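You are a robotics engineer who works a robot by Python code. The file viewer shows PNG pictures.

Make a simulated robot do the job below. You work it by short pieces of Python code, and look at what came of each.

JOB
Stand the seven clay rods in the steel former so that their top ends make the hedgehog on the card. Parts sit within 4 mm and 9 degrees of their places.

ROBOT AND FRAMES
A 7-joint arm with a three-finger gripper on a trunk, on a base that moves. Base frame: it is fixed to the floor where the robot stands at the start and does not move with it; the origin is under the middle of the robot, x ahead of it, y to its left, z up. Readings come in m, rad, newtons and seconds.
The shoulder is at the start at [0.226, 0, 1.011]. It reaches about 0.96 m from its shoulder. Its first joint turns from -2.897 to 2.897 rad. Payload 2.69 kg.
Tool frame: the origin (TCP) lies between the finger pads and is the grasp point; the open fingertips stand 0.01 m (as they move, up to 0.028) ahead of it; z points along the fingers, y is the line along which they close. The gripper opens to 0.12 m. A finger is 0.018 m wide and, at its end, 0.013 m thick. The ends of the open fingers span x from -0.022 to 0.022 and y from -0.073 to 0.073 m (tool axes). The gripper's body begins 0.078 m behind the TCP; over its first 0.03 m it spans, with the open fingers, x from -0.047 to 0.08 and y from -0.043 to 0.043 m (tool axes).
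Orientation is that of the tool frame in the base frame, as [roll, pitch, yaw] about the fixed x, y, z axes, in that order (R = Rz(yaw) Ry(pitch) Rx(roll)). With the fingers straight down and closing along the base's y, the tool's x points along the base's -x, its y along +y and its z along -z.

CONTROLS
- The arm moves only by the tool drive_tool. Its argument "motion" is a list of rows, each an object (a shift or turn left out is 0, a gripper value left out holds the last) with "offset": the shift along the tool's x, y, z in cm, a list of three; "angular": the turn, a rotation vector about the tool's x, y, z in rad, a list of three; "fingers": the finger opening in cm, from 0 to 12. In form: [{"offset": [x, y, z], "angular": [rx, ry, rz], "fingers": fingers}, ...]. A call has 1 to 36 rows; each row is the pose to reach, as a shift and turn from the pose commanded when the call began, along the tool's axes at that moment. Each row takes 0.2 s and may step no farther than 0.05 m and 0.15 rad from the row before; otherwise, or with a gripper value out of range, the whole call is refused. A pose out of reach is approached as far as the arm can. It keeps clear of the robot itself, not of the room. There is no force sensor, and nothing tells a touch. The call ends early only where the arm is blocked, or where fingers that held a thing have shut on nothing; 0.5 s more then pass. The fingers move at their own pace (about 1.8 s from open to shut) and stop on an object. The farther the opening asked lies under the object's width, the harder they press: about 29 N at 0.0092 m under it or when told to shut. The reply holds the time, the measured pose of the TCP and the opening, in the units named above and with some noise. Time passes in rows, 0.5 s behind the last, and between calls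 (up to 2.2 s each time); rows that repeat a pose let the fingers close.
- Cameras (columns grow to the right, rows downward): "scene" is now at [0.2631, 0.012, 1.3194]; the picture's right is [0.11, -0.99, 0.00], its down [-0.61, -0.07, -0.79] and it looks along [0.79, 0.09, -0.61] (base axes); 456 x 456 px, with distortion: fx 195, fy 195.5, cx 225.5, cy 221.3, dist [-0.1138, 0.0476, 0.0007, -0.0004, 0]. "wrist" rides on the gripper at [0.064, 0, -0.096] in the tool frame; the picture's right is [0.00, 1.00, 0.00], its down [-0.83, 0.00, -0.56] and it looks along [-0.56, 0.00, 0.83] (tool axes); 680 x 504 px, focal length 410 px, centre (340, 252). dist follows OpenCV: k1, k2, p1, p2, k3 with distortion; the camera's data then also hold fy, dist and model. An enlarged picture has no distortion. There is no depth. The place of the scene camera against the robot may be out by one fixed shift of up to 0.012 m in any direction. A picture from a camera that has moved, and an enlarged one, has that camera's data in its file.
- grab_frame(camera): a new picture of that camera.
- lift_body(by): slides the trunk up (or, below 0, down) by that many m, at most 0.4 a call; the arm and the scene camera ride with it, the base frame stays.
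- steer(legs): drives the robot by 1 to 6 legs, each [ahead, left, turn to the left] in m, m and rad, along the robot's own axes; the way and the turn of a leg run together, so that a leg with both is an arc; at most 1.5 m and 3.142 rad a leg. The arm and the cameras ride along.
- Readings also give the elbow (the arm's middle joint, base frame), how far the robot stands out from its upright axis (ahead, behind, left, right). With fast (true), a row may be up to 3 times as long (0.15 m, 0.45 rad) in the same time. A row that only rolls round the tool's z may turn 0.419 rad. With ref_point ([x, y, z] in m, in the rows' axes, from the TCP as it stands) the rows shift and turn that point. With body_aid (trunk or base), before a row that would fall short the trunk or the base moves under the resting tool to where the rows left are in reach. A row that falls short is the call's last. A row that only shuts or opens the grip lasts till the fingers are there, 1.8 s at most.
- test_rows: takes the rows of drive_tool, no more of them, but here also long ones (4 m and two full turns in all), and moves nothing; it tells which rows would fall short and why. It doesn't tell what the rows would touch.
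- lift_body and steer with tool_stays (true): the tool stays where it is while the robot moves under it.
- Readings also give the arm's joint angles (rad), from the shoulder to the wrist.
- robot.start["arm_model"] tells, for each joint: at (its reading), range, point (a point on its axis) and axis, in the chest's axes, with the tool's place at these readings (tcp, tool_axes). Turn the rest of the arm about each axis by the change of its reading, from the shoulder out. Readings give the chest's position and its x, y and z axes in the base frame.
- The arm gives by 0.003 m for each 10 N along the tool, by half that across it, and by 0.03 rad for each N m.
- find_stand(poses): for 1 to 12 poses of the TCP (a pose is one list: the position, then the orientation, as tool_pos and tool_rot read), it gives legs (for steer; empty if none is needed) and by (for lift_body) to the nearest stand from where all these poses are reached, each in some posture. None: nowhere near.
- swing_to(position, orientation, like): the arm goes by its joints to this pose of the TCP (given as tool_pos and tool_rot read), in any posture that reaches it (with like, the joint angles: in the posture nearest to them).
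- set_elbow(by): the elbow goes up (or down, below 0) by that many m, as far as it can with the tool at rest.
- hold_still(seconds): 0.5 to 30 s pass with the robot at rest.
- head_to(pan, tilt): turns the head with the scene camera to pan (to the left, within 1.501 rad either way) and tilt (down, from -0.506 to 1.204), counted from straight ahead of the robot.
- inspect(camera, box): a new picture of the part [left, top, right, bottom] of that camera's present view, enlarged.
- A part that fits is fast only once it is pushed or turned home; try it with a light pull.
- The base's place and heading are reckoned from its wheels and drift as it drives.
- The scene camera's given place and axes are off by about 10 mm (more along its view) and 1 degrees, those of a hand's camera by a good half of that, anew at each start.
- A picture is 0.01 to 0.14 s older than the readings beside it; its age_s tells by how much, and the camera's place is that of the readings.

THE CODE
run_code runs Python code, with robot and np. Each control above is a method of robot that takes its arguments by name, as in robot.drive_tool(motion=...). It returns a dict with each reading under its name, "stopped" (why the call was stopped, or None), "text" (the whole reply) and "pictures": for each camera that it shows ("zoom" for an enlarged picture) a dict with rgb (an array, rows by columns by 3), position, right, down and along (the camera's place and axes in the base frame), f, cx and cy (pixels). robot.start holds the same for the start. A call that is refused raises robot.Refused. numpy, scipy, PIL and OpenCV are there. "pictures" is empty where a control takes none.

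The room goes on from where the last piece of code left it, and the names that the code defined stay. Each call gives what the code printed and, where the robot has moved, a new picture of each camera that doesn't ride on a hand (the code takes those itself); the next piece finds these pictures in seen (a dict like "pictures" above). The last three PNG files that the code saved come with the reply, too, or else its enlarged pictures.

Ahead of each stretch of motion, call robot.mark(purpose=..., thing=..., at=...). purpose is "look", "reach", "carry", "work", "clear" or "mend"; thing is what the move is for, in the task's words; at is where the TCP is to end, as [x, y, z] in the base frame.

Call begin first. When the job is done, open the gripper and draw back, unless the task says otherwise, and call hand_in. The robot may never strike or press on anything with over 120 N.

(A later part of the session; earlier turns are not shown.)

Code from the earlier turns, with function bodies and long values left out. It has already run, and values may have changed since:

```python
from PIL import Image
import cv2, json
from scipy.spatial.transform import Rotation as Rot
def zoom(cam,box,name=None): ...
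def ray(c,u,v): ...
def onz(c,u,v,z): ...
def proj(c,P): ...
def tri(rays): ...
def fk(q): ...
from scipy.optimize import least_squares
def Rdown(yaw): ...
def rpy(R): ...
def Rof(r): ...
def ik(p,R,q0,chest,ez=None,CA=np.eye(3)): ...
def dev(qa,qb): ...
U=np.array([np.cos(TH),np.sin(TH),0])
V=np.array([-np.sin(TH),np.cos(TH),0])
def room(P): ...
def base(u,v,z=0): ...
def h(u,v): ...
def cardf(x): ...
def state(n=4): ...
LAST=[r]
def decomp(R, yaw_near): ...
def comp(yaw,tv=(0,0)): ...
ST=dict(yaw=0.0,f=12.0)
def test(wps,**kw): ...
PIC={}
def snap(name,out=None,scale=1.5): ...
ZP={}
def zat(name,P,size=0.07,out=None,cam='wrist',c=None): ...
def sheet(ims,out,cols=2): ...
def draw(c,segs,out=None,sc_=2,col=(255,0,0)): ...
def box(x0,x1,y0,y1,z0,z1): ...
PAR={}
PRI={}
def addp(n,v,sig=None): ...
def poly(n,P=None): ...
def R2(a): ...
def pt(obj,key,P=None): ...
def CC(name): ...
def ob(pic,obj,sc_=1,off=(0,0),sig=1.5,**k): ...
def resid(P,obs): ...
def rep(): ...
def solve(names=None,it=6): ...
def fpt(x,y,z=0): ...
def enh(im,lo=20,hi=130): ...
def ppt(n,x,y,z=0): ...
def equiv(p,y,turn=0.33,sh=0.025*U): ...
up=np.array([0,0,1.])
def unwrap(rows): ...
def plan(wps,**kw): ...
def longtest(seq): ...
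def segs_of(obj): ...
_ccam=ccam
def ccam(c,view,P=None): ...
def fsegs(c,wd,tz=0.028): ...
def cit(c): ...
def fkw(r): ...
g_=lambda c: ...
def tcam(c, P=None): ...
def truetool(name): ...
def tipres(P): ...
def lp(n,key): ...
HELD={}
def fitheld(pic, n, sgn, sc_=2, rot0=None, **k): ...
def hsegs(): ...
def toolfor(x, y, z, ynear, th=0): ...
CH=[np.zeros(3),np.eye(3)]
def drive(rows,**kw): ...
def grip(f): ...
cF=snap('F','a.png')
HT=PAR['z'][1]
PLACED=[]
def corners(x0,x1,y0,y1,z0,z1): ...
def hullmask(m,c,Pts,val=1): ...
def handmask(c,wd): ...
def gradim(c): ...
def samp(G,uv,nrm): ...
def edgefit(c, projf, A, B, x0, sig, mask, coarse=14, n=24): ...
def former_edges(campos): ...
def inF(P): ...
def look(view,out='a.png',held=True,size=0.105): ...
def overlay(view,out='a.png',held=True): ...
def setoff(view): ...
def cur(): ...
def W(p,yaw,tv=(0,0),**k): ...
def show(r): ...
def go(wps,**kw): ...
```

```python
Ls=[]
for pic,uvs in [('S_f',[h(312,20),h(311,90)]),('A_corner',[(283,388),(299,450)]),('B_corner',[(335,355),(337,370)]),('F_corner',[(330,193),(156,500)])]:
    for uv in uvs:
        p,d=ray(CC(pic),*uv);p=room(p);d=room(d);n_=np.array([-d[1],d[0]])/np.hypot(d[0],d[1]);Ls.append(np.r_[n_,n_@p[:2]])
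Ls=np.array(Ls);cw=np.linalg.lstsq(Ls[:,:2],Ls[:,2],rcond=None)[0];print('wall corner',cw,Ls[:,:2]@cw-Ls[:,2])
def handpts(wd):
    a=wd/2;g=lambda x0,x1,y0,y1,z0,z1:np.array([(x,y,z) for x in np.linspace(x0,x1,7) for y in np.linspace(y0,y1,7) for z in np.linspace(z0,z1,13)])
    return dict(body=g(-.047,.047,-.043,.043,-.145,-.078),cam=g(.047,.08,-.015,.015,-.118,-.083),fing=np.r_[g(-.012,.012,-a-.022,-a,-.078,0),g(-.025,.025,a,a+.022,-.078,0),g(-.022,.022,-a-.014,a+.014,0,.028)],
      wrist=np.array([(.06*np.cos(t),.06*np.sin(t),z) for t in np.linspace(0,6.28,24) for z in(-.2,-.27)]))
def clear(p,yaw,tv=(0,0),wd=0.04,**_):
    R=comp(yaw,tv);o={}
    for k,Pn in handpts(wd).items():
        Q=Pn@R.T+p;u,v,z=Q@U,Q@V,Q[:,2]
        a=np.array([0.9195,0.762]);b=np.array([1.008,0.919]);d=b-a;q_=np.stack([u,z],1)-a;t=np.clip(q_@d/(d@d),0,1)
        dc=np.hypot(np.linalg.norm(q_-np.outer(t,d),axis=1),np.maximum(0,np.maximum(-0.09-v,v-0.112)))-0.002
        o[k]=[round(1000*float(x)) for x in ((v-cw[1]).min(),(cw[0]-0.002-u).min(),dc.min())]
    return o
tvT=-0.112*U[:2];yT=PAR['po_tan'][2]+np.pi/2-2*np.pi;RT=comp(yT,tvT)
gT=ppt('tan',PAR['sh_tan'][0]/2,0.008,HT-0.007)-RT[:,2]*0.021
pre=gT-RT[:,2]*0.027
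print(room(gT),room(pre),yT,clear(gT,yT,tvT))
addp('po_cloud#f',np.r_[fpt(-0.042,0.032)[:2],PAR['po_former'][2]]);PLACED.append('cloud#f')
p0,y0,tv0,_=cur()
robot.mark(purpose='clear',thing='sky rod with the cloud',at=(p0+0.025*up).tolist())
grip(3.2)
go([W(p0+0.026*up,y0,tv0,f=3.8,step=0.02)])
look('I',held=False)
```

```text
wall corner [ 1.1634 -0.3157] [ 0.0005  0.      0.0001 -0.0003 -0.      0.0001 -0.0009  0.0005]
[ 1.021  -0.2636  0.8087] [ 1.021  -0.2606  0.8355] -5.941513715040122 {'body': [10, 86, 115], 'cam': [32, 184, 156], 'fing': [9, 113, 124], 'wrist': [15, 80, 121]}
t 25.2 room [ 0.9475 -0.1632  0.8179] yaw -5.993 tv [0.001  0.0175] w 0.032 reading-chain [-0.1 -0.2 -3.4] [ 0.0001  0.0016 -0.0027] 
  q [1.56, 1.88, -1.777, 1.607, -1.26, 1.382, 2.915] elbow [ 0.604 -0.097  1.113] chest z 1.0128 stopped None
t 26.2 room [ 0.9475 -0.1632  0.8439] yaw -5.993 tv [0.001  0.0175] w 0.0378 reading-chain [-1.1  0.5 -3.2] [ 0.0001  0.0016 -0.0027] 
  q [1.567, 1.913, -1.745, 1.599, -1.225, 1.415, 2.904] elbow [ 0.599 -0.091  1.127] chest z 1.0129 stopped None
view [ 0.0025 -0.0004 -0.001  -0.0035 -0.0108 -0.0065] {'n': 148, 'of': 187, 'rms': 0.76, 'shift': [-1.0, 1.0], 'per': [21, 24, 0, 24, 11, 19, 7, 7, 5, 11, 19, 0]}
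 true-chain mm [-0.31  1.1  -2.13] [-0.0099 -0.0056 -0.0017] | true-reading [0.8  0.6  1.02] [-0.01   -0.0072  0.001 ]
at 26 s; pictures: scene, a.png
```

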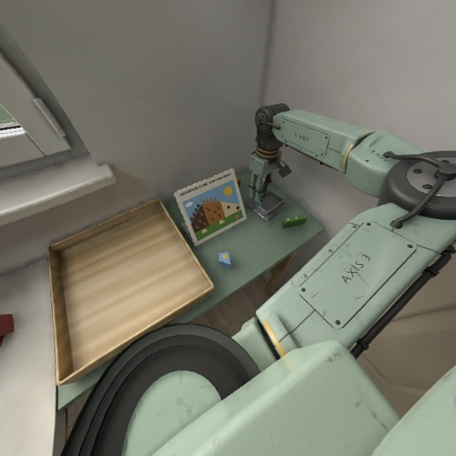

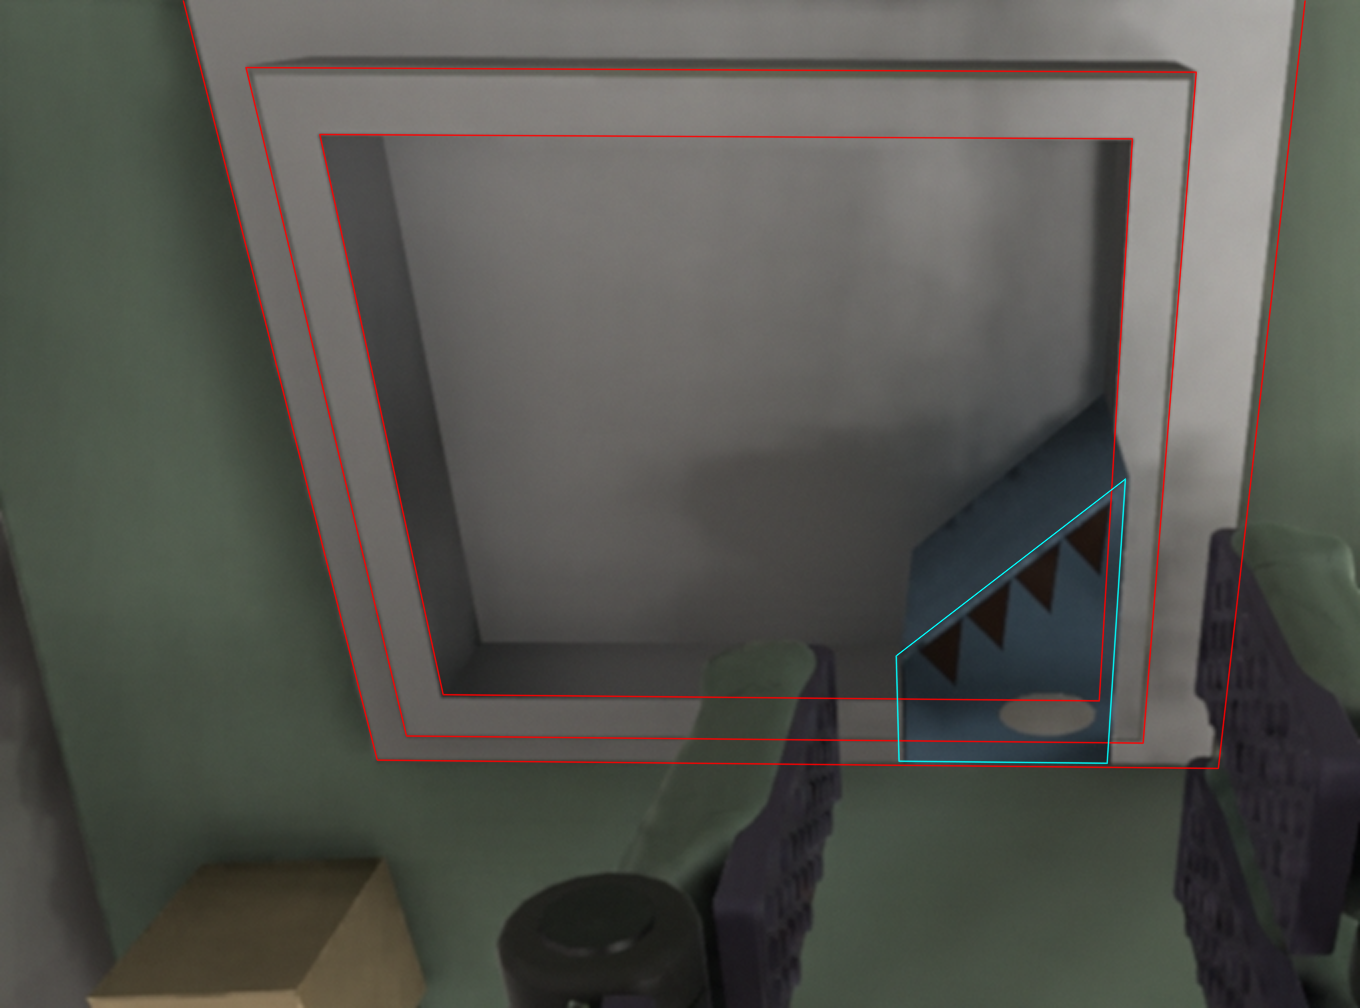

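```python
def former_edges(campos):
    f=PAR['po_former'];l=R2(-f[2])@(campos[:2]-f[:2]);a,b,t,fl=PAR['fs'][:4];A=[];B=[]
    for c0,c1,d,e in [('FL','FR',-l[1],b/2),('FR','BR',l[0],a/2),('BR','BL',l[1],b/2),('BL','FL',-l[0],a/2)]:
        ks=['it']+(['ot'] if d<e+t-0.03 else ['ob'] if d>e+t+0.02 else [])+(['pt'] if d<e+t+fl else [])
        if 'pt' in ks and (e+t-d)/(campos[2]-0.785)*0.018>fl-0.002: ks.remove('pt')
        for k in ks: A.append(pt('former',k+c0));B.append(pt('former',k+c1))
    return A,B
def edgefit(c,projf,A,B,x0,sig,mask,coarse=14,n=24):
    ts=np.linspace(0.06,0.94,n);Pts=np.concatenate([a+np.outer(ts,b-a) for a,b in zip(A,B)]);Dr=np.repeat([(b-a)/np.linalg.norm(b-a) for a,b in zip(A,B)],n,0);eid=np.repeat(np.arange(len(A)),n)
    G=gradim(c);x=np.array(x0,float);Hh,Ww=mask.shape
    uv=projf(x,Pts);tg=projf(x,Pts+1e-4*Dr)-uv;tg/=np.linalg.norm(tg,axis=1)[:,None];nrm=np.stack([-tg[:,1],tg[:,0]],1)
    ok=(uv[:,0]>6)&(uv[:,0]<Ww-7)&(uv[:,1]>6)&(uv[:,1]<Hh-7);ok[ok]=mask[uv[ok,1].astype(int),uv[ok,0].astype(int)]==0
    Pts,uv,nrm,eid=Pts[ok],uv[ok],nrm[ok],eid[ok]
    sh=np.array([(i,j) for i in range(-coarse,coarse+1) for j in range(-coarse,coarse+1)],float)
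    S=np.sqrt(samp(G,uv[:,None]+sh[None],nrm)).mean(0).reshape(2*coarse+1,-1);S=cv2.GaussianBlur(S,(0,0),1.2);s0=sh[S.argmax()]
    best=None
    for rg0 in (3,6):
      x=np.array(x0,float)
      for it,rg in enumerate((rg0,4,2.5,2)):
        uv=projf(x,Pts)+(s0 if it==0 else 0);ds=np.arange(-rg,rg+.01,.125)
        g=samp(G,uv[:,None]+ds[None,:,None]*nrm[:,None],nrm);k=g.argmax(1);good=(k>0)&(k<len(ds)-1)&(g.max(1)>1.2);tgt=uv+ds[k][:,None]*nrm
        wt=np.clip(g.max(1)/6,0.3,1)[good]
        for j in range(4):
            e0=(((projf(x,Pts)-tgt)*nrm).sum(1))[good];w2=wt/np.sqrt(1+(e0/0.6)**2) if (it or j) else wt
            o=least_squares(lambda x:np.r_[(((projf(x,Pts)-tgt)*nrm).sum(1))[good]*w2/1.5,(x-x0)/sig],x,x_scale=np.array(sig),max_nfev=4);x=o.x
      e=(((projf(x,Pts)-tgt)*nrm).sum(1))[good];score=(wt*np.exp(-(e/0.6)**2)).sum()-0.5*(((x-x0)/sig)**2).sum()
      if best is None or score>best[0]: best=(score,x,dict(n=int(good.sum()),of=len(good),rms=round(float(np.sqrt((e**2).mean())),2),shift=s0.tolist(),per=np.bincount(eid[good],minlength=len(A)).tolist()))
    return best[1:]
look('I',None,held=False)
def prism_edges(n,T_,Bm,cam):
    A=[];B=[];vis=[]
    for i in range(4):
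        j=(i+1)%4;A.append(T_[i]);B.append(T_[j]);nr=np.cross(T_[j]-T_[i],T_[i]-Bm[i]);nr/=np.linalg.norm(nr);d=cam-T_[i];vis.append(nr@d/np.linalg.norm(d))
        if vis[-1]>0.1: A.append(Bm[i]);B.append(Bm[j])
    for i in range(4):
        if max(vis[i],vis[i-1])>0.1: A.append(T_[i]);B.append(Bm[i])
    return A,B
def lookpiece(view,n,out='a.png'):
    # take the view as given and re-measure the standing rod in it
    c=snap(view);ctr=np.mean([pt(n,k+c_) for k in 'tb' for c_ in 'ABCD'],0);z=zat(view+'_'+n,ctr,0.07,c=c);cc=CC(view+'_'+n)
    m=cv2.dilate(handmask(z,LAST[0]['gripper_width']),np.ones((9,9),np.uint8))
    A,B=prism_edges(n,[pt(n,'t'+k) for k in 'ABCD'],[pt(n,'b'+k) for k in 'ABCD'],cc['position'])
    mv=lambda x,P_:Rot.from_euler('z',x[3]).apply(P_-ctr)+ctr+x[:3]
    x,info=edgefit(z,lambda x,P_:proj(cc,mv(x,P_)),A,B,np.zeros(4),np.array([.003,.003,.0007,.03]),m,coarse=22,n=14)
    print('rod moved by',x,info);o=PAR['po_'+n];PAR['po_'+n]=np.r_[mv(x,np.r_[o[:2],0])[:2],o[2]+x[3]]
    setoff(view);CH[0][2]-=x[2]
    im=CC(view+'_'+n);draw(im,[s_+x[2]*up for s_ in segs_of(n)],out)
def graspT(n,yc,sgn,ynear,tv=(0,0),d=0.013):
    y=PAR['po_'+n][2]-sgn*np.pi/2;y+=2*np.pi*np.round((ynear-y)/(2*np.pi));R=comp(y,tv)
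    return ppt(n,PAR['sh_'+n][0]/2,yc,HT-d/2)-R[:,2]*(0.028-d/2),y,np.array(tv),R[:,2]
tvT=-0.092*U[:2]
g,y,tv,az=graspT('tan',0.008,-1,-6,tvT);print(clear(g,y,tv))
robot.mark(purpose='reach',thing='head rod',at=g.tolist())
go([W(g-0.027*az,y,tv,f=4.2)])
lookpiece('J','tan');Image.fromarray(PIC['J']['rgb']).save('b.png')
```

```text
view [ 0.0007  0.0038 -0.0017 -0.0002  0.0006 -0.0006] {'n': 62, 'of': 139, 'rms': 0.18, 'shift': [-2.0, -14.0], 'per': [0, 0, 0, 24, 22, 0, 0, 2, 0, 14]}
 true-chain mm [2.78 0.43 2.67] [0.0113 0.0068 0.0012] | true-reading [3.58 1.03 3.69] [ 0.0013 -0.0004  0.0022]
{'body': [8, 86, 118], 'cam': [30, 184, 159], 'fing': [8, 113, 126], 'wrist': [10, 80, 126]}
t 27.4 room [ 1.021  -0.2615  0.8366] yaw -5.942 tv [-0.0908 -0.0148] w 0.0407 reading-chain [-5.4 -2.2 -4.2] [ 0.0085  0.0057 -0.0065] 
  q [1.297, 1.819, -1.826, 1.073, -1.311, 1.447, 2.62] elbow [ 0.692 -0.087  1.092] chest z 1.0129 stopped None
rod moved by [ 0.0001 -0.0013 -0.      0.0014] {'n': 84, 'of': 98, 'rms': 0.47, 'shift': [-9.0, -3.0], 'per': [6, 14, 13, 12, 11, 14, 14]}
 true-chain mm [-3.11 -2.8  -2.75] [ 0.008   0.0034 -0.003 ] | true-reading [ 2.25 -0.63  1.45] [-0.0006 -0.0024  0.0035]
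at 27 s; pictures: scene, a.png, b.png
```

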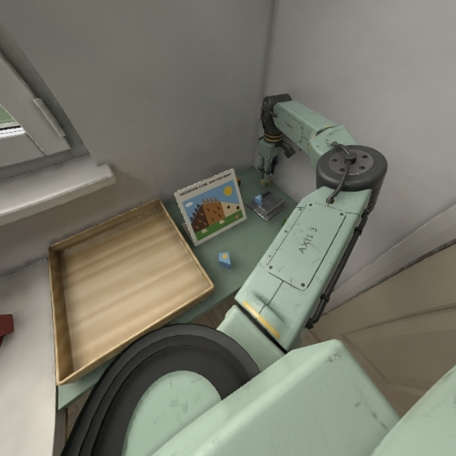

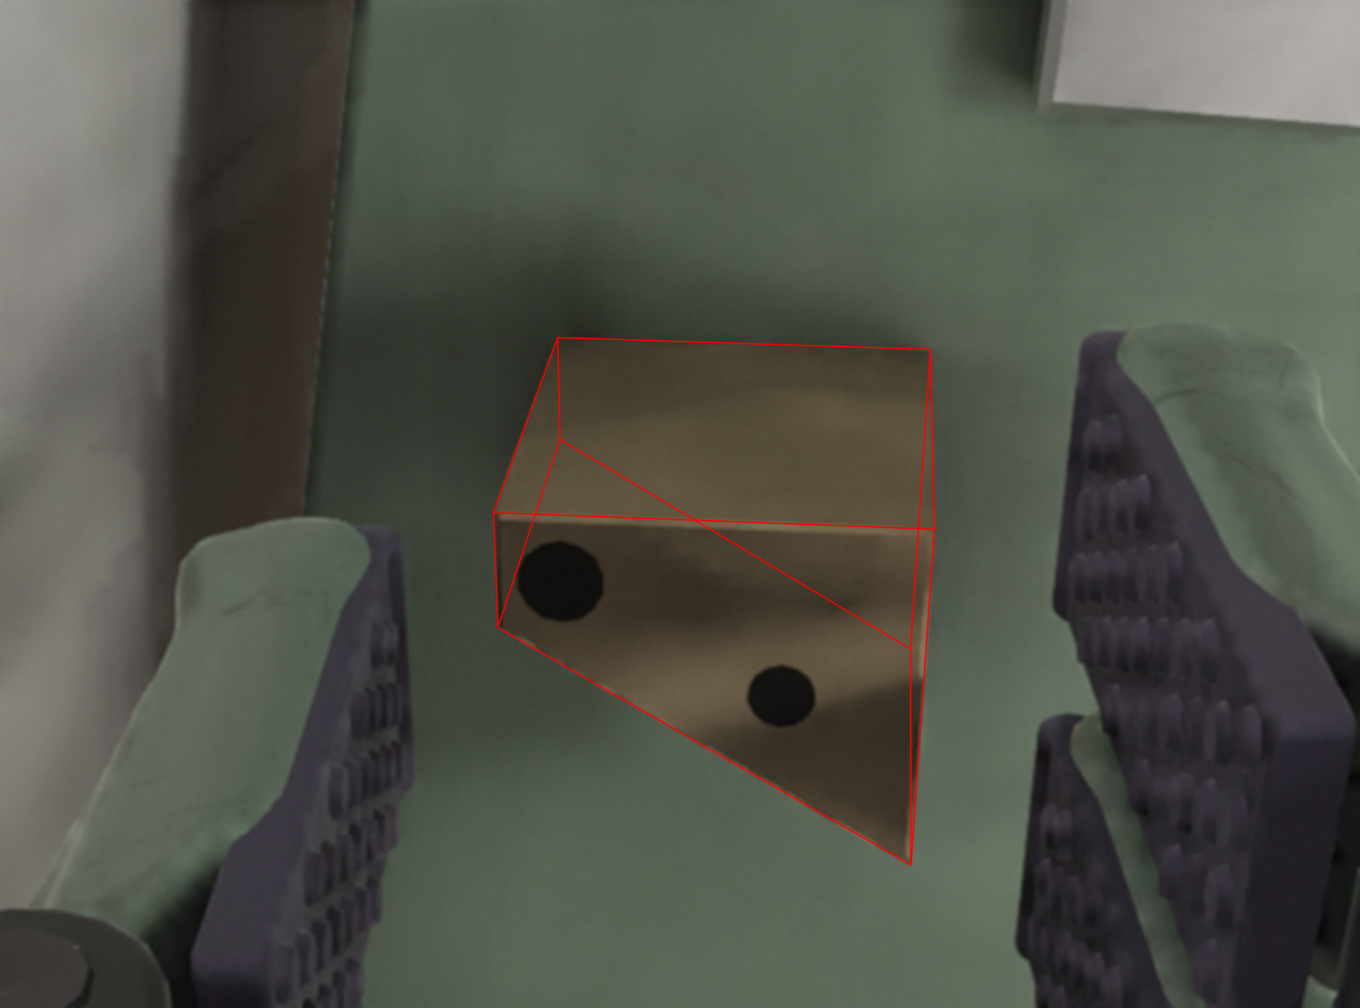

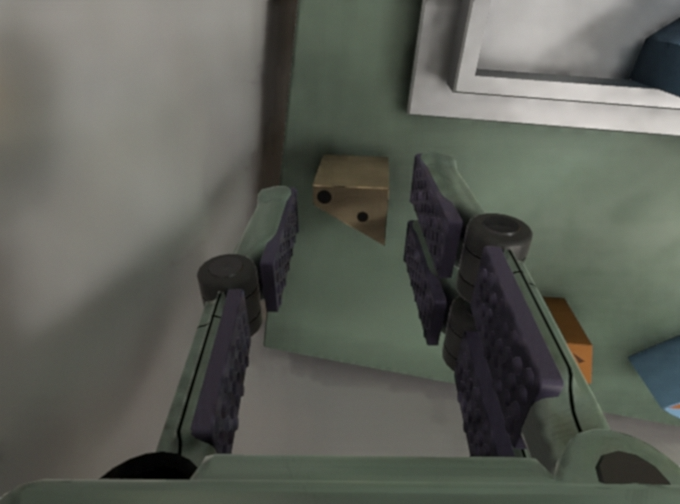

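```python
from scipy.ndimage import maximum_filter
def edgefit(c,projf,A,B,x0,sig,mask,coarse=14,n=24):
    ts=np.linspace(0.06,0.94,n);Pts=np.concatenate([a+np.outer(ts,b-a) for a,b in zip(A,B)]);Dr=np.repeat([(b-a)/np.linalg.norm(b-a) for a,b in zip(A,B)],n,0);eid=np.repeat(np.arange(len(A)),n)
    G=gradim(c);x=np.array(x0,float);Hh,Ww=mask.shape
    uv=projf(x,Pts);tg=projf(x,Pts+1e-4*Dr)-uv;tg/=np.linalg.norm(tg,axis=1)[:,None];nrm=np.stack([-tg[:,1],tg[:,0]],1)
    ok=(uv[:,0]>6)&(uv[:,0]<Ww-7)&(uv[:,1]>6)&(uv[:,1]<Hh-7);ok[ok]=mask[uv[ok,1].astype(int),uv[ok,0].astype(int)]==0
    Pts,uv,nrm,eid=Pts[ok],uv[ok],nrm[ok],eid[ok]
    sh=np.array([(i,j) for i in range(-coarse,coarse+1) for j in range(-coarse,coarse+1)],float)
    S=np.sqrt(samp(G,uv[:,None]+sh[None],nrm)).mean(0).reshape(2*coarse+1,-1);S=cv2.GaussianBlur(S,(0,0),1.0)
    pk=np.flatnonzero(S==maximum_filter(S,5));pk=pk[np.argsort(-S.ravel()[pk])][:4]
    best=None
    for s0,rg0 in [(sh[k],3.5) for k in pk]+[(sh[pk[0]],6),(np.zeros(2),6)]:
      x=np.array(x0,float)
      for it,rg in enumerate((rg0,4,2.5,2)):
        uv=projf(x,Pts)+(s0 if it==0 else 0);ds=np.arange(-rg,rg+.01,.125)
        g=samp(G,uv[:,None]+ds[None,:,None]*nrm[:,None],nrm);k=g.argmax(1);good=(k>0)&(k<len(ds)-1)&(g.max(1)>1.0);tgt=uv+ds[k][:,None]*nrm
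        wt=np.clip(g.max(1)/5,0.4,1)[good]
        for j in range(3):
            e0=(((projf(x,Pts)-tgt)*nrm).sum(1))[good];w2=wt/np.sqrt(1+(e0/0.6)**2) if (it or j) else wt
            o=least_squares(lambda x:np.r_[(((projf(x,Pts)-tgt)*nrm).sum(1))[good]*w2/1.5,(x-x0)/sig],x,x_scale=np.array(sig),max_nfev=4);x=o.x
      e=(((projf(x,Pts)-tgt)*nrm).sum(1))[good];score=(wt*np.exp(-(e/0.8)**2)).sum()-1.0*(((x-x0)/sig)**2).sum()
      if best is None or score>best[0]: best=(score,x,dict(n=int(good.sum()),of=len(good),rms=round(float(np.sqrt((e**2).mean())),2),shift=s0.tolist(),per=np.bincount(eid[good],minlength=len(A)).tolist()))
    return best[1:]
g,y,tv,az=graspT('tan',0.008,-1,-6,tvT);print(clear(g,y,tv))
go([W(g,y,tv,f=3.7,step=0.014)])
grip(2.4)
snap('K');ZP['K_h']=zoom('wrist',[240,140,470,310]);draw(ZP['K_h'],[],'a.png');
```

```text
{'body': [7, 87, 119], 'cam': [29, 184, 160], 'fing': [7, 113, 127], 'wrist': [9, 81, 127]}
t 28.3 room [ 1.0209 -0.2653  0.8097] yaw -5.940 tv [-0.0908 -0.0148] w 0.037 reading-chain [-0.4  1.1 -0.4] [-0.0059 -0.0016 -0.0057] 
  q [1.292, 1.791, -1.848, 1.082, -1.339, 1.403, 2.634] elbow [ 0.694 -0.088  1.079] chest z 1.0129 stopped None
t 29.1 room [ 1.0209 -0.2653  0.8097] yaw -5.940 tv [-0.0908 -0.0148] w 0.0306 reading-chain [-0.5  1.  -0.2] [-0.0059 -0.0016 -0.0057] 
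  q [1.292, 1.791, -1.848, 1.082, -1.339, 1.403, 2.635] elbow [ 0.697 -0.088  1.081] chest z 1.0129 stopped None
at 29 s; pictures: scene, a.png
```

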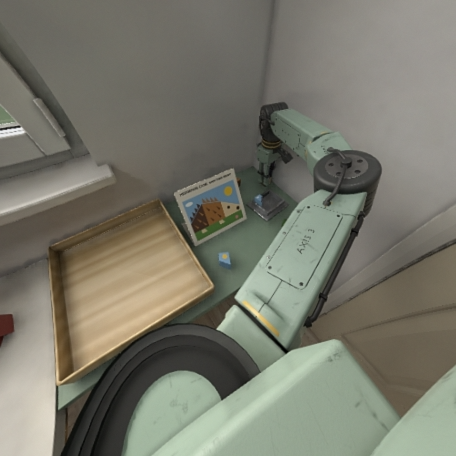

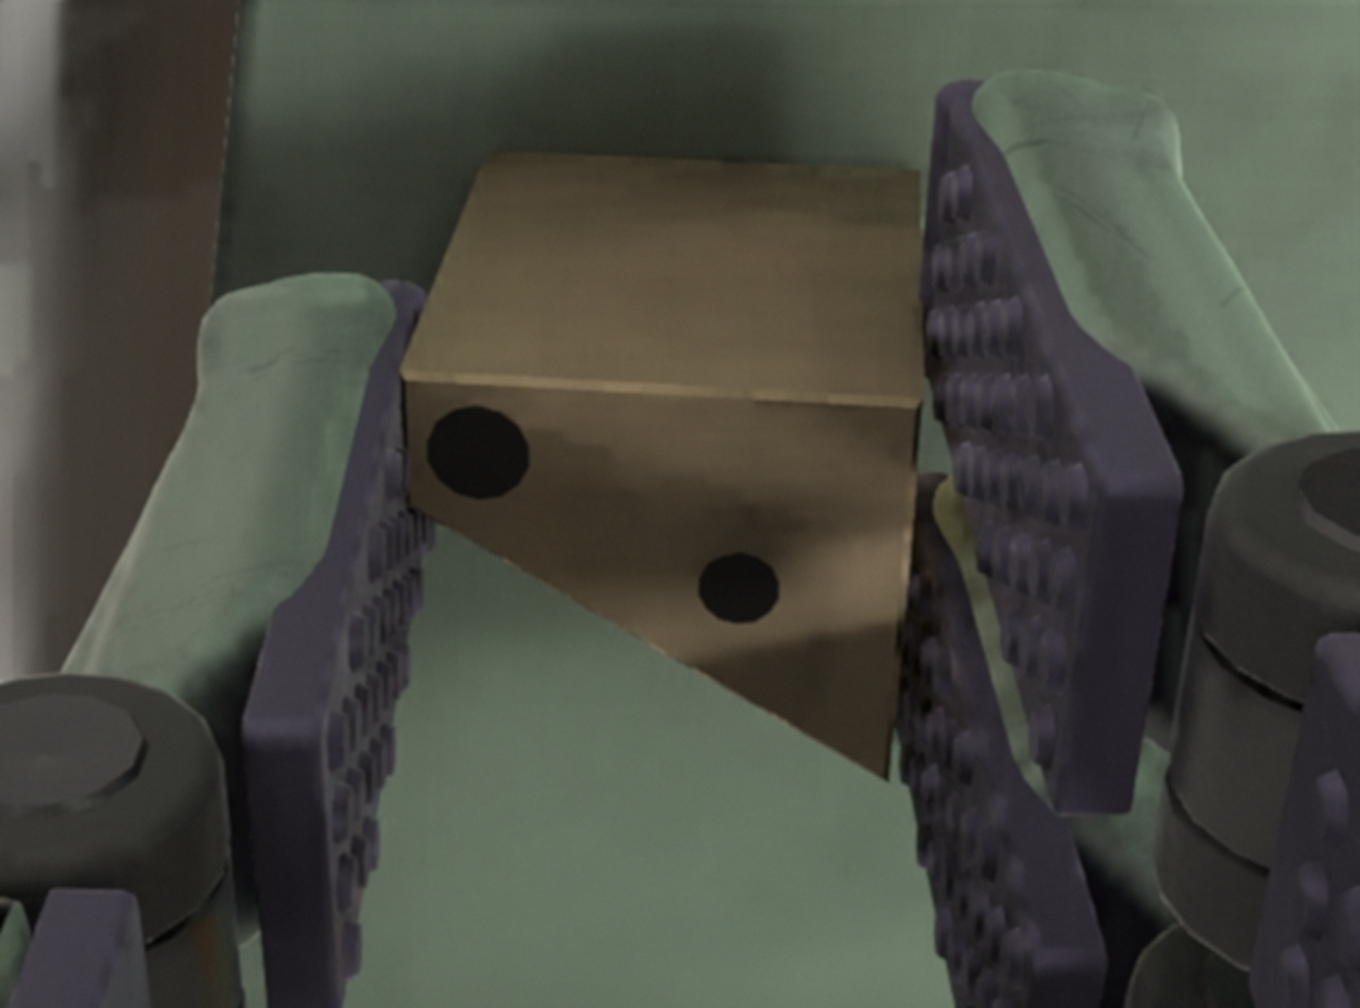

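```python
for n,v in dict(cloud=(24.3,33.9,13.49),mid=(28.3,13.39,22.17),sun=(29.3,22.45,40.03),dark=(24.3,14.49,34.9),orange=(28.3,35.17,26.39),tan=(29.3,26.03,8.45),green=(83.3,13.3,13.3)).items(): addp('sh_'+n,np.array(v)/1000,[.00008]*3)
PRI['fs']=(np.array([.084,.064,.006,.0135,.007,.018]),np.array([.00003,.00003,.0001,.002,.002,.002]))
keep=PAR['po_tan'].copy()
solve([n for n in PAR if n not in('po_cloud#f','v_F2','v_G','v_H','v_I')]);print(PAR['wc'],PAR['z'],PAR['fs'],PAR['tip2'],PAR['po_former']);HT=PAR['z'][1];PAR['po_tan']=keep
PAR['po_cloud#f']=np.r_[fpt(-0.042,0.032)[:2],PAR['po_former'][2]]
def sethold(n):
    o=PAR['po_'+n];HELD.update(n=n,R=CH[1].T@Rot.from_euler('z',o[2]).as_matrix(),t=CH[1].T@(ppt(n,0,0)-CH[0]))
def heldinfo():
    n=HELD['n'];R0=np.round(HELD['R']);print(' held rot',Rot.from_matrix(HELD['R']@R0.T).as_rotvec(),'top',[((HELD['R']@lp(n,'t'+c_)+HELD['t'])*1000).round(1).tolist() for c_ in 'ABCD'])
def lookheld(name,out='b.png',sig=(.002,.002,.001,.02,.02,.02),coarse=16,pic=None):
    n=HELD['n'];c=robot.grab_frame(camera='wrist')['pictures']['wrist'];Pn=np.concatenate(hsegs());uv=proj(tcam(c),Pn);mid=(uv.max(0)+uv.min(0))/2;hw=max((uv.max(0)-uv.min(0))/[2.7,2])+22
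    z=pic or zoom('wrist',[max(0,mid[0]-hw*1.35),max(0,mid[1]-hw),min(680,mid[0]+hw*1.35),min(504,mid[1]+hw)]);ZP[name]=z;t=tcam(z)
    T_=[HELD['R']@lp(n,'t'+k)+HELD['t'] for k in 'ABCD'];Bm=[HELD['R']@lp(n,'b'+k)+HELD['t'] for k in 'ABCD'];ctr=np.mean(T_,0)+[0,0,.006]
    A,B=prism_edges(n,T_,Bm,t['position'])
    mv=lambda x,P_:Rot.from_rotvec(x[3:]).apply(P_-ctr)+ctr+x[:3]
    x,info=edgefit(z,lambda x,P_:proj(t,mv(x,P_)),A,B,np.zeros(6),np.array(sig),np.zeros(z['rgb'].shape[:2],np.uint8),coarse=coarse,n=14)
    HELD['t']=mv(x,HELD['t']);HELD['R']=Rot.from_rotvec(x[3:]).as_matrix()@HELD['R'];print('held moved',x,info);heldinfo()
    if out: draw(t,hsegs(),out)
def fitheld(pic,sc_=2,sig=(.003,.003,.0015,.03,.03,.03),**k):
    n=HELD['n'];c=tcam(ZP[pic]);L=np.array([HELD['R']@lp(n,key)+HELD['t'] for key in k]);uv=(np.array(list(k.values()))+0.5)/sc_-0.5;ctr=np.array([0,0,0.022])
    mv=lambda x,P_:Rot.from_rotvec(x[3:]).apply(P_-ctr)+ctr+x[:3]
    o=least_squares(lambda x:np.r_[(proj(c,mv(x,L))-uv).ravel(),x/sig],np.zeros(6),x_scale=0.01);x=o.x
    HELD['t']=mv(x,HELD['t']);HELD['R']=Rot.from_rotvec(x[3:]).as_matrix()@HELD['R'];print('held moved',x,o.fun[:-6].round(1));heldinfo()
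sethold('tan');heldinfo()
fitheld('K_h',tA=(923,400),tB=(401,372),tC=(409,509),tD=(889,781),bA=(920,170),bB=(488,152))
p,y,tv=toolfor(0.0127-0.003,-0.0176,0.025,-6);p0,y0,tv0,R0=cur()
robot.mark(purpose='carry',thing='head rod',at=toolfor(0.0127,-0.0176,0,-6)[0].tolist())
go([W(p0-0.033*R0[:,2]+0.003*V,y0,tv0,step=0.025),W((p0+p)/2*[1,1,0]+[0,0,p[2]+0.008],y,tv,step=0.03),W(p,y,tv,step=0.03)])
lookheld('L_h',sig=(.001,.001,.0005,.02,.01,.02));look('L')
```

```text
rms 0.629461281367906 3
  out ('F_former', 'former', 'obFR') [2.6964 0.6985]
[-0.0037 -0.0005 -0.0119  0.0008 -0.006  -0.0084] [0.7604 0.0346] [0.084  0.064  0.006  0.0135 0.0071 0.0179] [0.0211 0.0277] [ 0.949  -0.0427 -1.2818]
 held rot [-0.0905 -0.0166  0.    ] top [[8.1, 14.1, 13.7], [8.1, -15.1, 16.3], [-0.4, -15.1, 16.2], [-17.9, 14.1, 13.2]]
held moved [ 0.0004 -0.0003  0.0011 -0.0063  0.0022 -0.0025] [ 0.   0.2  0.3  1.2 -0.8 -1.9  0.8  0.5 -0.5 -0.1  0.2  0. ]
 held rot [-0.0968 -0.0143 -0.0024] top [[8.5, 13.7, 14.7], [8.4, -15.5, 17.5], [-0.0, -15.5, 17.4], [-17.5, 13.8, 14.3]]
t 30.8 room [ 0.9237 -0.2182  0.8428] yaw -5.997 tv [-0.0969 -0.0138] w 0.0306 reading-chain [ 1.4  0.4 -0.4] [-0.0028 -0.0072  0.0017] 
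  q [1.625, 1.918, -1.761, 1.574, -1.319, 1.368, 2.834] elbow [ 0.583 -0.09   1.127] chest z 1.0133 stopped None
held moved [ 0.0004 -0.0001 -0.0005 -0.0002 -0.0052  0.0041] {'n': 92, 'of': 98, 'rms': 0.55, 'shift': [-1.0, -1.0], 'per': [14, 14, 13, 13, 13, 11, 14]}
 held rot [-0.097  -0.0196  0.0015] top [[8.9, 13.6, 14.2], [8.9, -15.5, 17.0], [0.5, -15.6, 16.8], [-17.1, 13.6, 13.7]]
view [ 0.0003  0.0012 -0.002  -0.0003  0.0003  0.0008] {'n': 106, 'of': 135, 'rms': 0.37, 'shift': [-3.0, -3.0], 'per': [24, 24, 11, 1, 9, 0, 7, 0, 13, 17]}
 true-chain mm [0.44 1.15 1.11] [-0.0019 -0.0057  0.0049] | true-reading [-1.01  0.73  1.53] [0.0009 0.0016 0.0032]
 bottom corners in former mm [[8.95, -16.88, 26.51], [38.28, -16.84, 26.61], [38.26, -8.39, 26.7], [8.92, 9.17, 26.78]] rot [ 0.0105 -0.0033  0.0013]
at 31 s; pictures: scene, b.png, a.png
```

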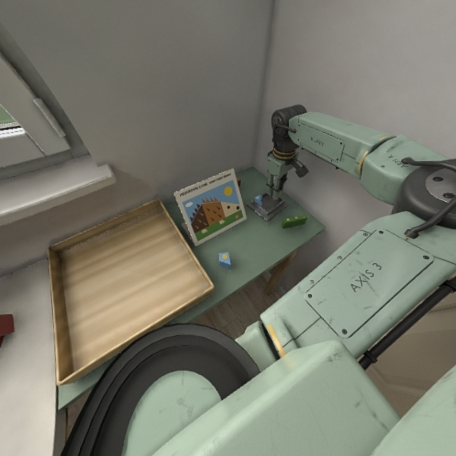

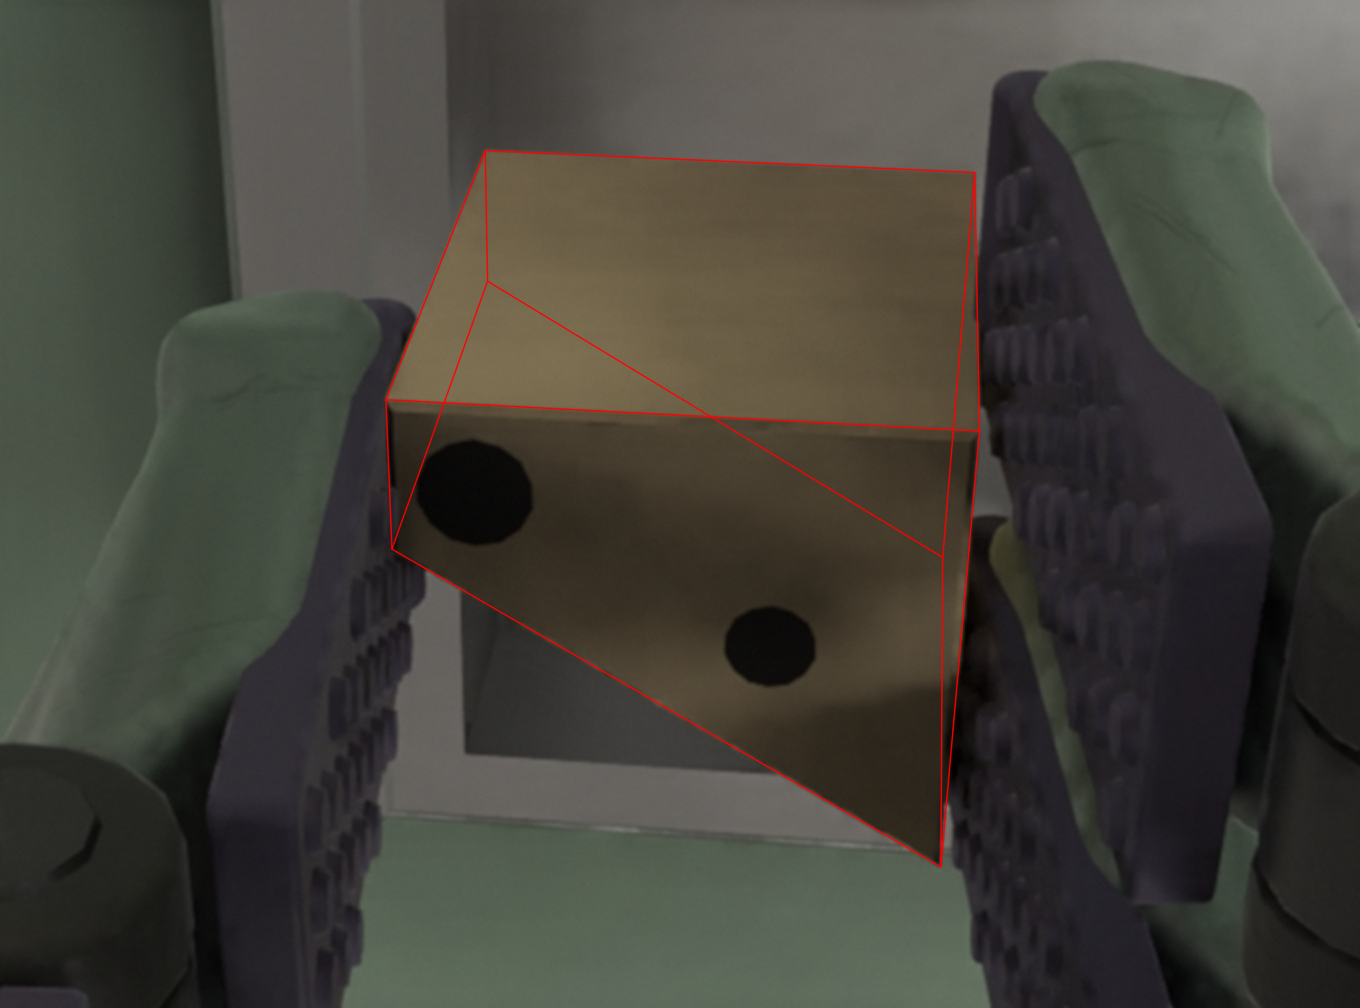

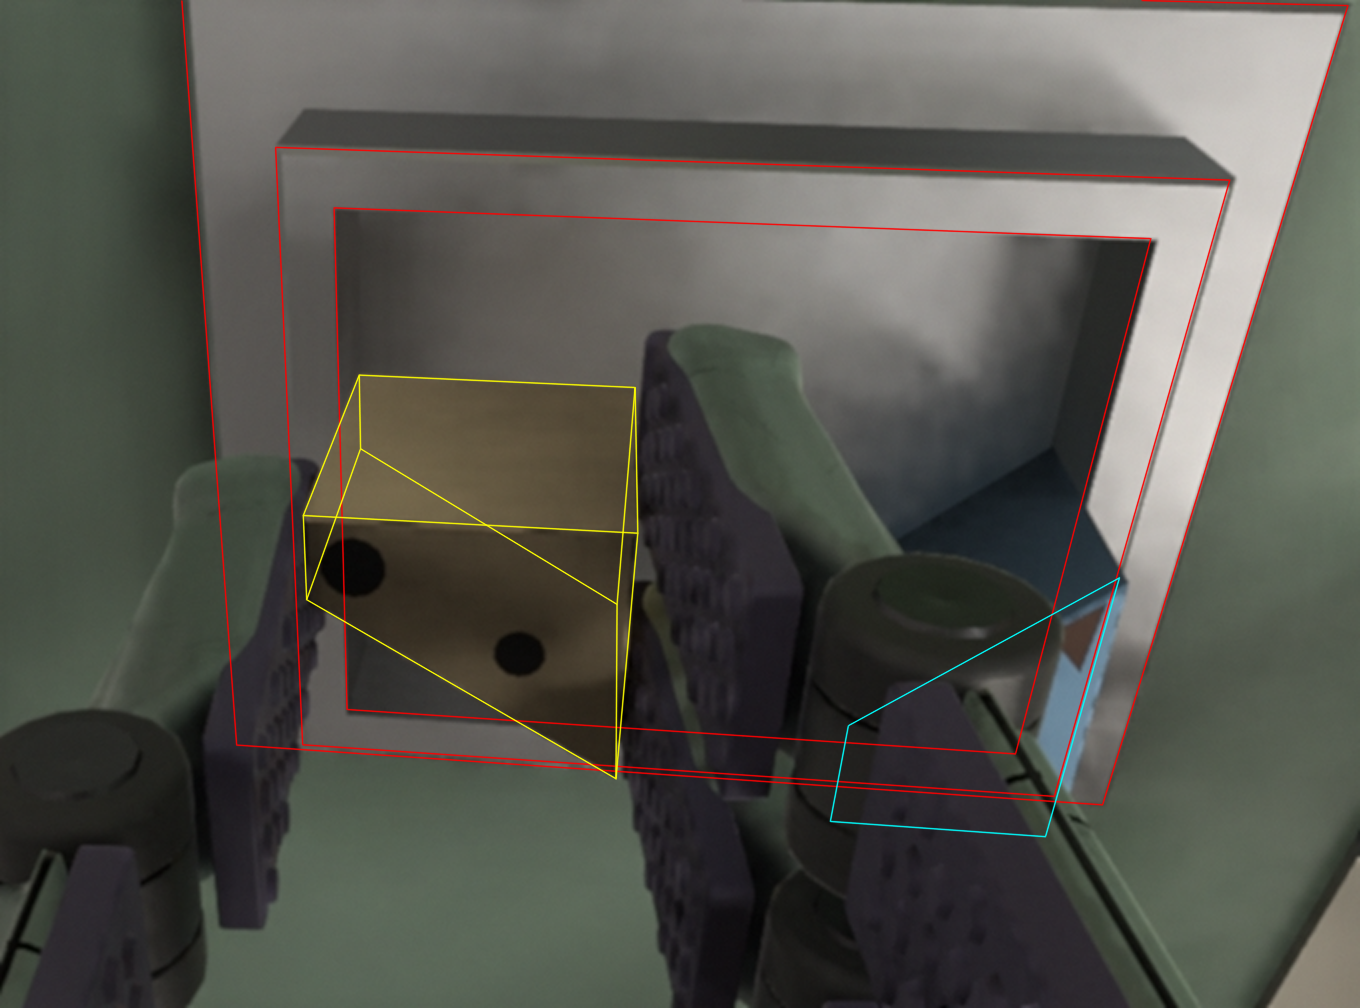

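```python
import time
from scipy.signal import find_peaks
def mosaic(c,Pts):
    uv=proj(c,Pts);lo=np.clip(uv.min(0)-8,0,[679,503]);hi=np.clip(uv.max(0)+8,0,[679,503])
    nx,ny=int(np.ceil((hi[0]-lo[0])/170)),int(np.ceil((hi[1]-lo[1])/126));x0=int(np.clip((lo[0]+hi[0])/2-85*nx,0,680-170*nx));y0=int(np.clip((lo[1]+hi[1])/2-63*ny,0,504-126*ny))
    S=np.zeros((504*ny,680*nx,3),np.uint8);seam=np.zeros(S.shape[:2],np.uint8)
    for j in range(ny):
        for i in range(nx):
            z=zoom('wrist',[x0+170*i,y0+126*j,x0+170*i+170,y0+126*j+126]);S[504*j:504*j+504,680*i:680*i+680]=z['rgb']
            if i==j==0: z0=z
            else: assert abs(z['cx']+680*i-z0['cx'])<.2 and abs(z['cy']+504*j-z0['cy'])<.2
    o=dict(z0);o['rgb']=S;o['tp']=c['tp'];o['tR']=c['tR'];return o
def former_edges(campos):
    f=PAR['po_former'];l=R2(-f[2])@(campos[:2]-f[:2]);a,b,t,fl=PAR['fs'][:4];A=[];B=[];O=[]
    for c0,c1,nn,e in [('FL','FR',(0,-1),b/2),('FR','BR',(1,0),a/2),('BR','BL',(0,1),b/2),('BL','FL',(-1,0),a/2)]:
        d=l@nn;nw=np.r_[R2(f[2])@nn,0]
        ks=['it']+(['ot'] if abs(d-e-t)>0.012 else [])+(['ob'] if d>e+t+0.012 else [])+(['pt'] if d<e+t+fl else [])
        if 'pt' in ks and (e+t-d)/(campos[2]-0.785)*0.018>fl-0.002: ks.remove('pt')
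        for k in ks: A.append(pt('former',k+c0));B.append(pt('former',k+c1));O.append({'it':-nw,'ob':0*nw}.get(k,nw))
    return A,B,O
def finefit(c,projf,A,B,O,x,x0,sig,mask,n=30,rgs=(11,7,5)):
    ts=np.linspace(0.04,0.96,n);Pts=np.concatenate([a+np.outer(ts,b-a) for a,b in zip(A,B)]);Dr=np.repeat([(b-a)/np.linalg.norm(b-a) for a,b in zip(A,B)],n,0);Ou=np.repeat(O,n,0);eid=np.repeat(np.arange(len(A)),n)
    Hh,Ww=mask.shape;uv=projf(x,Pts);ok=(uv[:,0]>20)&(uv[:,0]<Ww-20)&(uv[:,1]>20)&(uv[:,1]<Hh-20);ok[ok]=mask[uv[ok,1].astype(int),uv[ok,0].astype(int)]==0
    Pts,Dr,Ou,eid=Pts[ok],Dr[ok],Ou[ok],eid[ok];I=c['rgb'].astype(np.float32)
    for it,rg in enumerate(rgs):
        uv=projf(x,Pts);tg=projf(x,Pts+1e-4*Dr)-uv;tg/=np.linalg.norm(tg,axis=1)[:,None];nrm=np.stack([-tg[:,1],tg[:,0]],1)
        bev=((projf(x,Pts+0.00055*Ou)-uv)*nrm).sum(1);nrm*=np.where(bev<0,-1,1)[:,None];bev=abs(bev)
        ds=np.arange(-20,20.01,.25);prof=0
        for a_ in np.arange(-8,9,2):
            q_=(uv[:,None]+ds[None,:,None]*nrm[:,None]+a_*tg[:,None]).astype(np.float32);prof=prof+cv2.remap(I,q_[...,0],q_[...,1],cv2.INTER_CUBIC)/9
        from scipy.ndimage import gaussian_filter1d
        g=np.linalg.norm(gaussian_filter1d(prof,3,axis=1,order=1),axis=2)*4
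        d=np.zeros(len(uv));wt=np.zeros(len(uv))
        for i in range(len(uv)):
            pk,pr=find_peaks(g[i],height=0.9,prominence=0.5);cand=pk[(ds[pk]<rg)&(ds[pk]>-rg-bev[i])]
            if not len(cand): continue
            k=cand[g[i][cand].argmax()];wt[i]=np.clip(g[i][k]/4,0.4,1)
            o_=[j for j in pk if 0.6*bev[i]<ds[j]-ds[k]<1.5*bev[i]+0.5 and g[i][j]>0.13*g[i][k]]
            d[i]=ds[o_[0]] if o_ and bev[i]>2.5 else ds[k]
        tgt=uv+d[:,None]*nrm;w2=wt
        for j in range(5):
            o=least_squares(lambda x:np.r_[((projf(x,Pts)-tgt)*nrm).sum(1)*w2/4,(x-x0)/sig],x,x_scale=np.array(sig),max_nfev=4);x=o.x
            e=((tgt-projf(x,Pts))*nrm).sum(1);w2=wt/np.sqrt(1+(e/np.where(e<0,1.0,1.5))**2)/(1+(e/4)**2*(it>0))
    return x,dict(per=[(int((wt[eid==k]>0).sum()),round(float(np.median(e[(eid==k)&(wt>0)])),1)) for k in range(len(A)) if (wt[eid==k]>0).any()])
def look(view,out='a.png',held=True):
    c=snap(view);addp('v_'+view,np.zeros(6),[.001]*3+[.003]*3)
    z=mosaic(CC(view),np.array([fpt(a,b,zz) for a in(-.058,.058) for b in(-.044,.044) for zz in (0,.02)]));ZP[view+'_former']=z
    z['wd']=LAST[0]['gripper_width'];refit(view,held);setoff(view);overlay(view,out,held)
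def occl(view,held,skip=None):
    z=ZP[view+'_former'];m=handmask(z,z['wd']);cc=CC(view+'_former')
    if held: hullmask(m,tcam(z),np.concatenate(hsegs()))
    if skip is None:
      for o_ in PLACED:
        T_=np.array([pt(o_,'t'+k) for k in 'ABCD']);hullmask(m,cc,np.r_[T_,T_-0.015*up])
    return cv2.dilate(m,np.ones((25,25),np.uint8))
def refit(view,held):
    z=ZP[view+'_former'];m=occl(view,held);A,B,O=former_edges(CC(view)['position']);sig=np.array([.002]*3+[.002]*3)
    zs=dict(z);zs.update(rgb=cv2.resize(z['rgb'],None,fx=.25,fy=.25,interpolation=cv2.INTER_AREA),f=z['f']/4,cx=(z['cx']+.5)/4-.5,cy=(z['cy']+.5)/4-.5)
    pf=lambda z_:(lambda x,P_:proj(_ccam(z_,view,{'wc':PAR['wc'],'v_'+view:x}),P_))
    x,info=edgefit(zs,pf(zs),A,B,np.zeros(6),sig,m[::4,::4],coarse=8)
    x,info=finefit(z,pf(z),A,B,O,x,np.zeros(6),sig,m);PAR['v_'+view]=x;print('view',x,info)
def overlay(view,out='a.png',held=True):
    z=ZP[view+'_former'];cc=CC(view+'_former');cc['rgb']=(255*(z['rgb']/255.)**0.75).astype(np.uint8);im=draw(cc,segs_of('former'),sc_=1)
    if held:
        p,R=truetool(view);f=PAR['po_former'];Rf=Rot.from_euler('z',f[2]).as_matrix();n=HELD['n']
        print(' bottom corners in former mm',[(inF(p+R@(HELD['R']@lp(n,'b'+k)+HELD['t']))*1000).round(2).tolist() for k in 'ABCD'],'rot',Rot.from_matrix(Rf.T@R@HELD['R']).as_rotvec())
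        for sg in hsegs(): cv2.polylines(im,[np.round(proj(tcam(z),sg)*16).astype(np.int32)],False,(255,255,0),1,cv2.LINE_AA,4)
    for o_ in PLACED: cv2.polylines(im,[np.round(proj(cc,segs_of(o_)[0])*16).astype(np.int32)],False,(0,255,255),1,cv2.LINE_AA,4)
    uv=proj(cc,np.array([fpt(a,b,zz) for a in(-.05,.05) for b in(-.04,.04) for zz in (0,.03)]));lo=np.maximum(uv.min(0),0).astype(int);hi=uv.max(0).astype(int)
    if out: Image.fromarray(im[lo[1]:hi[1],lo[0]:hi[0]]).save(out)
t0=time.time();look('L');print(time.time()-t0)
```

```text
view [ 0.0002  0.0008 -0.001   0.      0.0002  0.0003] {'per': [(30, 0.8), (30, -7.7), (30, 0.3), (13, -0.4), (13, -0.1), (16, -1.4), (6, -3.1), (10, 2.0), (13, -2.0), (16, -0.0), (21, -1.5)]}
 true-chain mm [ 0.3  -0.14 -1.01] [-0.0004  0.0002  0.0003] | true-reading [-0.71  0.6   0.52] [0.0005 0.0018 0.0035]
 bottom corners in former mm [[9.19, -16.65, 25.5], [38.51, -16.6, 25.61], [38.5, -8.15, 25.69], [9.14, 9.4, 25.76]] rot [ 0.0101 -0.0036  0.0016]
4.732005596160889
at 31 s; pictures: a.png
```

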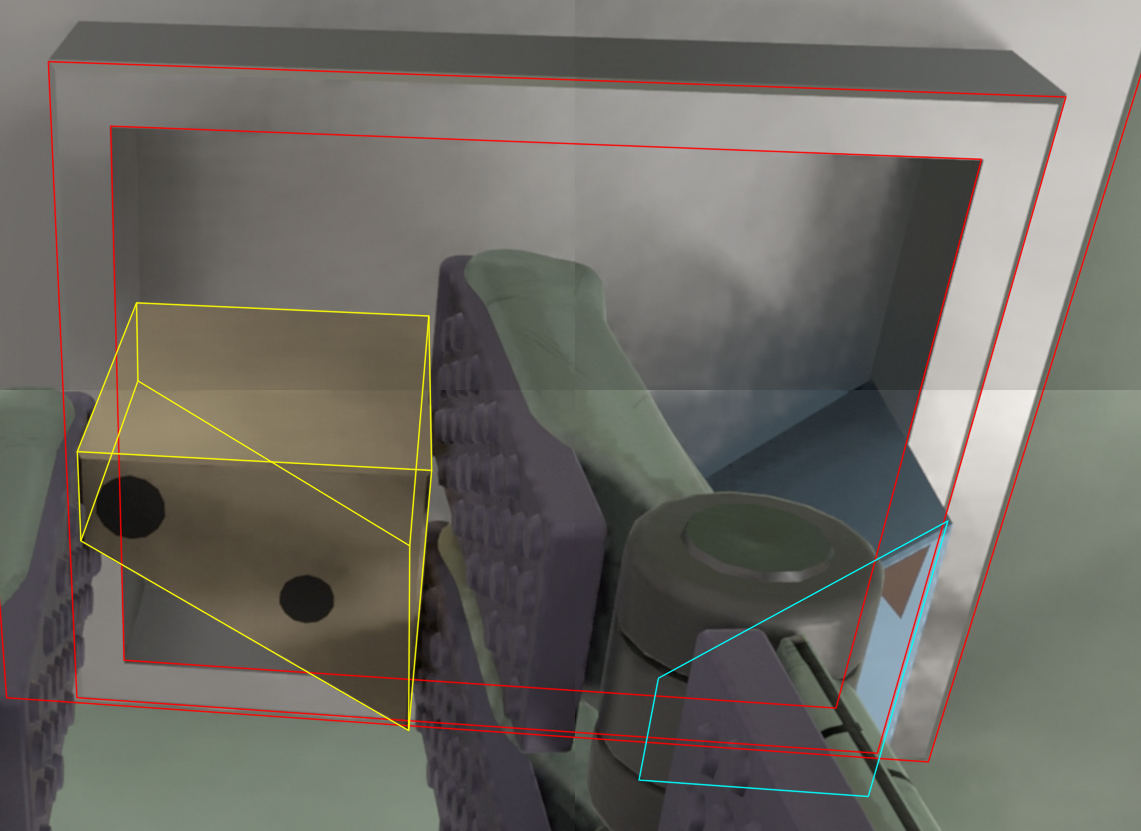

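```python
_fe=former_edges
def former_edges(campos):
    A,B,O=_fe(campos);return A,B,[o*(0 if abs(inF(a)[0])<0.043 else 1) for a,o in zip(A,O)]
go([W(*toolfor(0.0100,-0.0176,0.012,-6),step=0.01),W(*toolfor(0.0112,-0.0176,0.003,-6),step=0.007),W(*toolfor(0.0127,-0.0176,0.0004,-6),step=0.003)])
look('M')
```

```text
t 32.1 room [ 0.9246 -0.221   0.8177] yaw -5.993 tv [-0.0985 -0.0089] w 0.0306 reading-chain [-1.   1.  -0.1] [-0.0048 -0.     -0.0118] 
  q [1.609, 1.89, -1.799, 1.569, -1.349, 1.344, 2.85] elbow [ 0.583 -0.092  1.115] chest z 1.0116 stopped None
view [ 0.0006  0.0009 -0.0009 -0.0003  0.0005 -0.0002] {'per': [(26, -0.5), (30, -9.0), (30, 0.2), (12, 0.3), (8, -0.8), (11, -2.0), (11, 3.2), (12, -0.7), (14, 2.9), (16, -0.1), (20, -2.1)]}
 true-chain mm [-0.36  1.33  0.77] [-0.0042  0.0015 -0.0075] | true-reading [0.65 0.34 0.85] [0.0006 0.0016 0.0044]
 bottom corners in former mm [[11.43, -17.6, 1.15], [40.75, -17.82, 1.25], [40.82, -9.37, 1.23], [11.63, 8.45, 1.08]] rot [-0.0027 -0.0036 -0.0075]
at 32 s; pictures: scene, a.png
```

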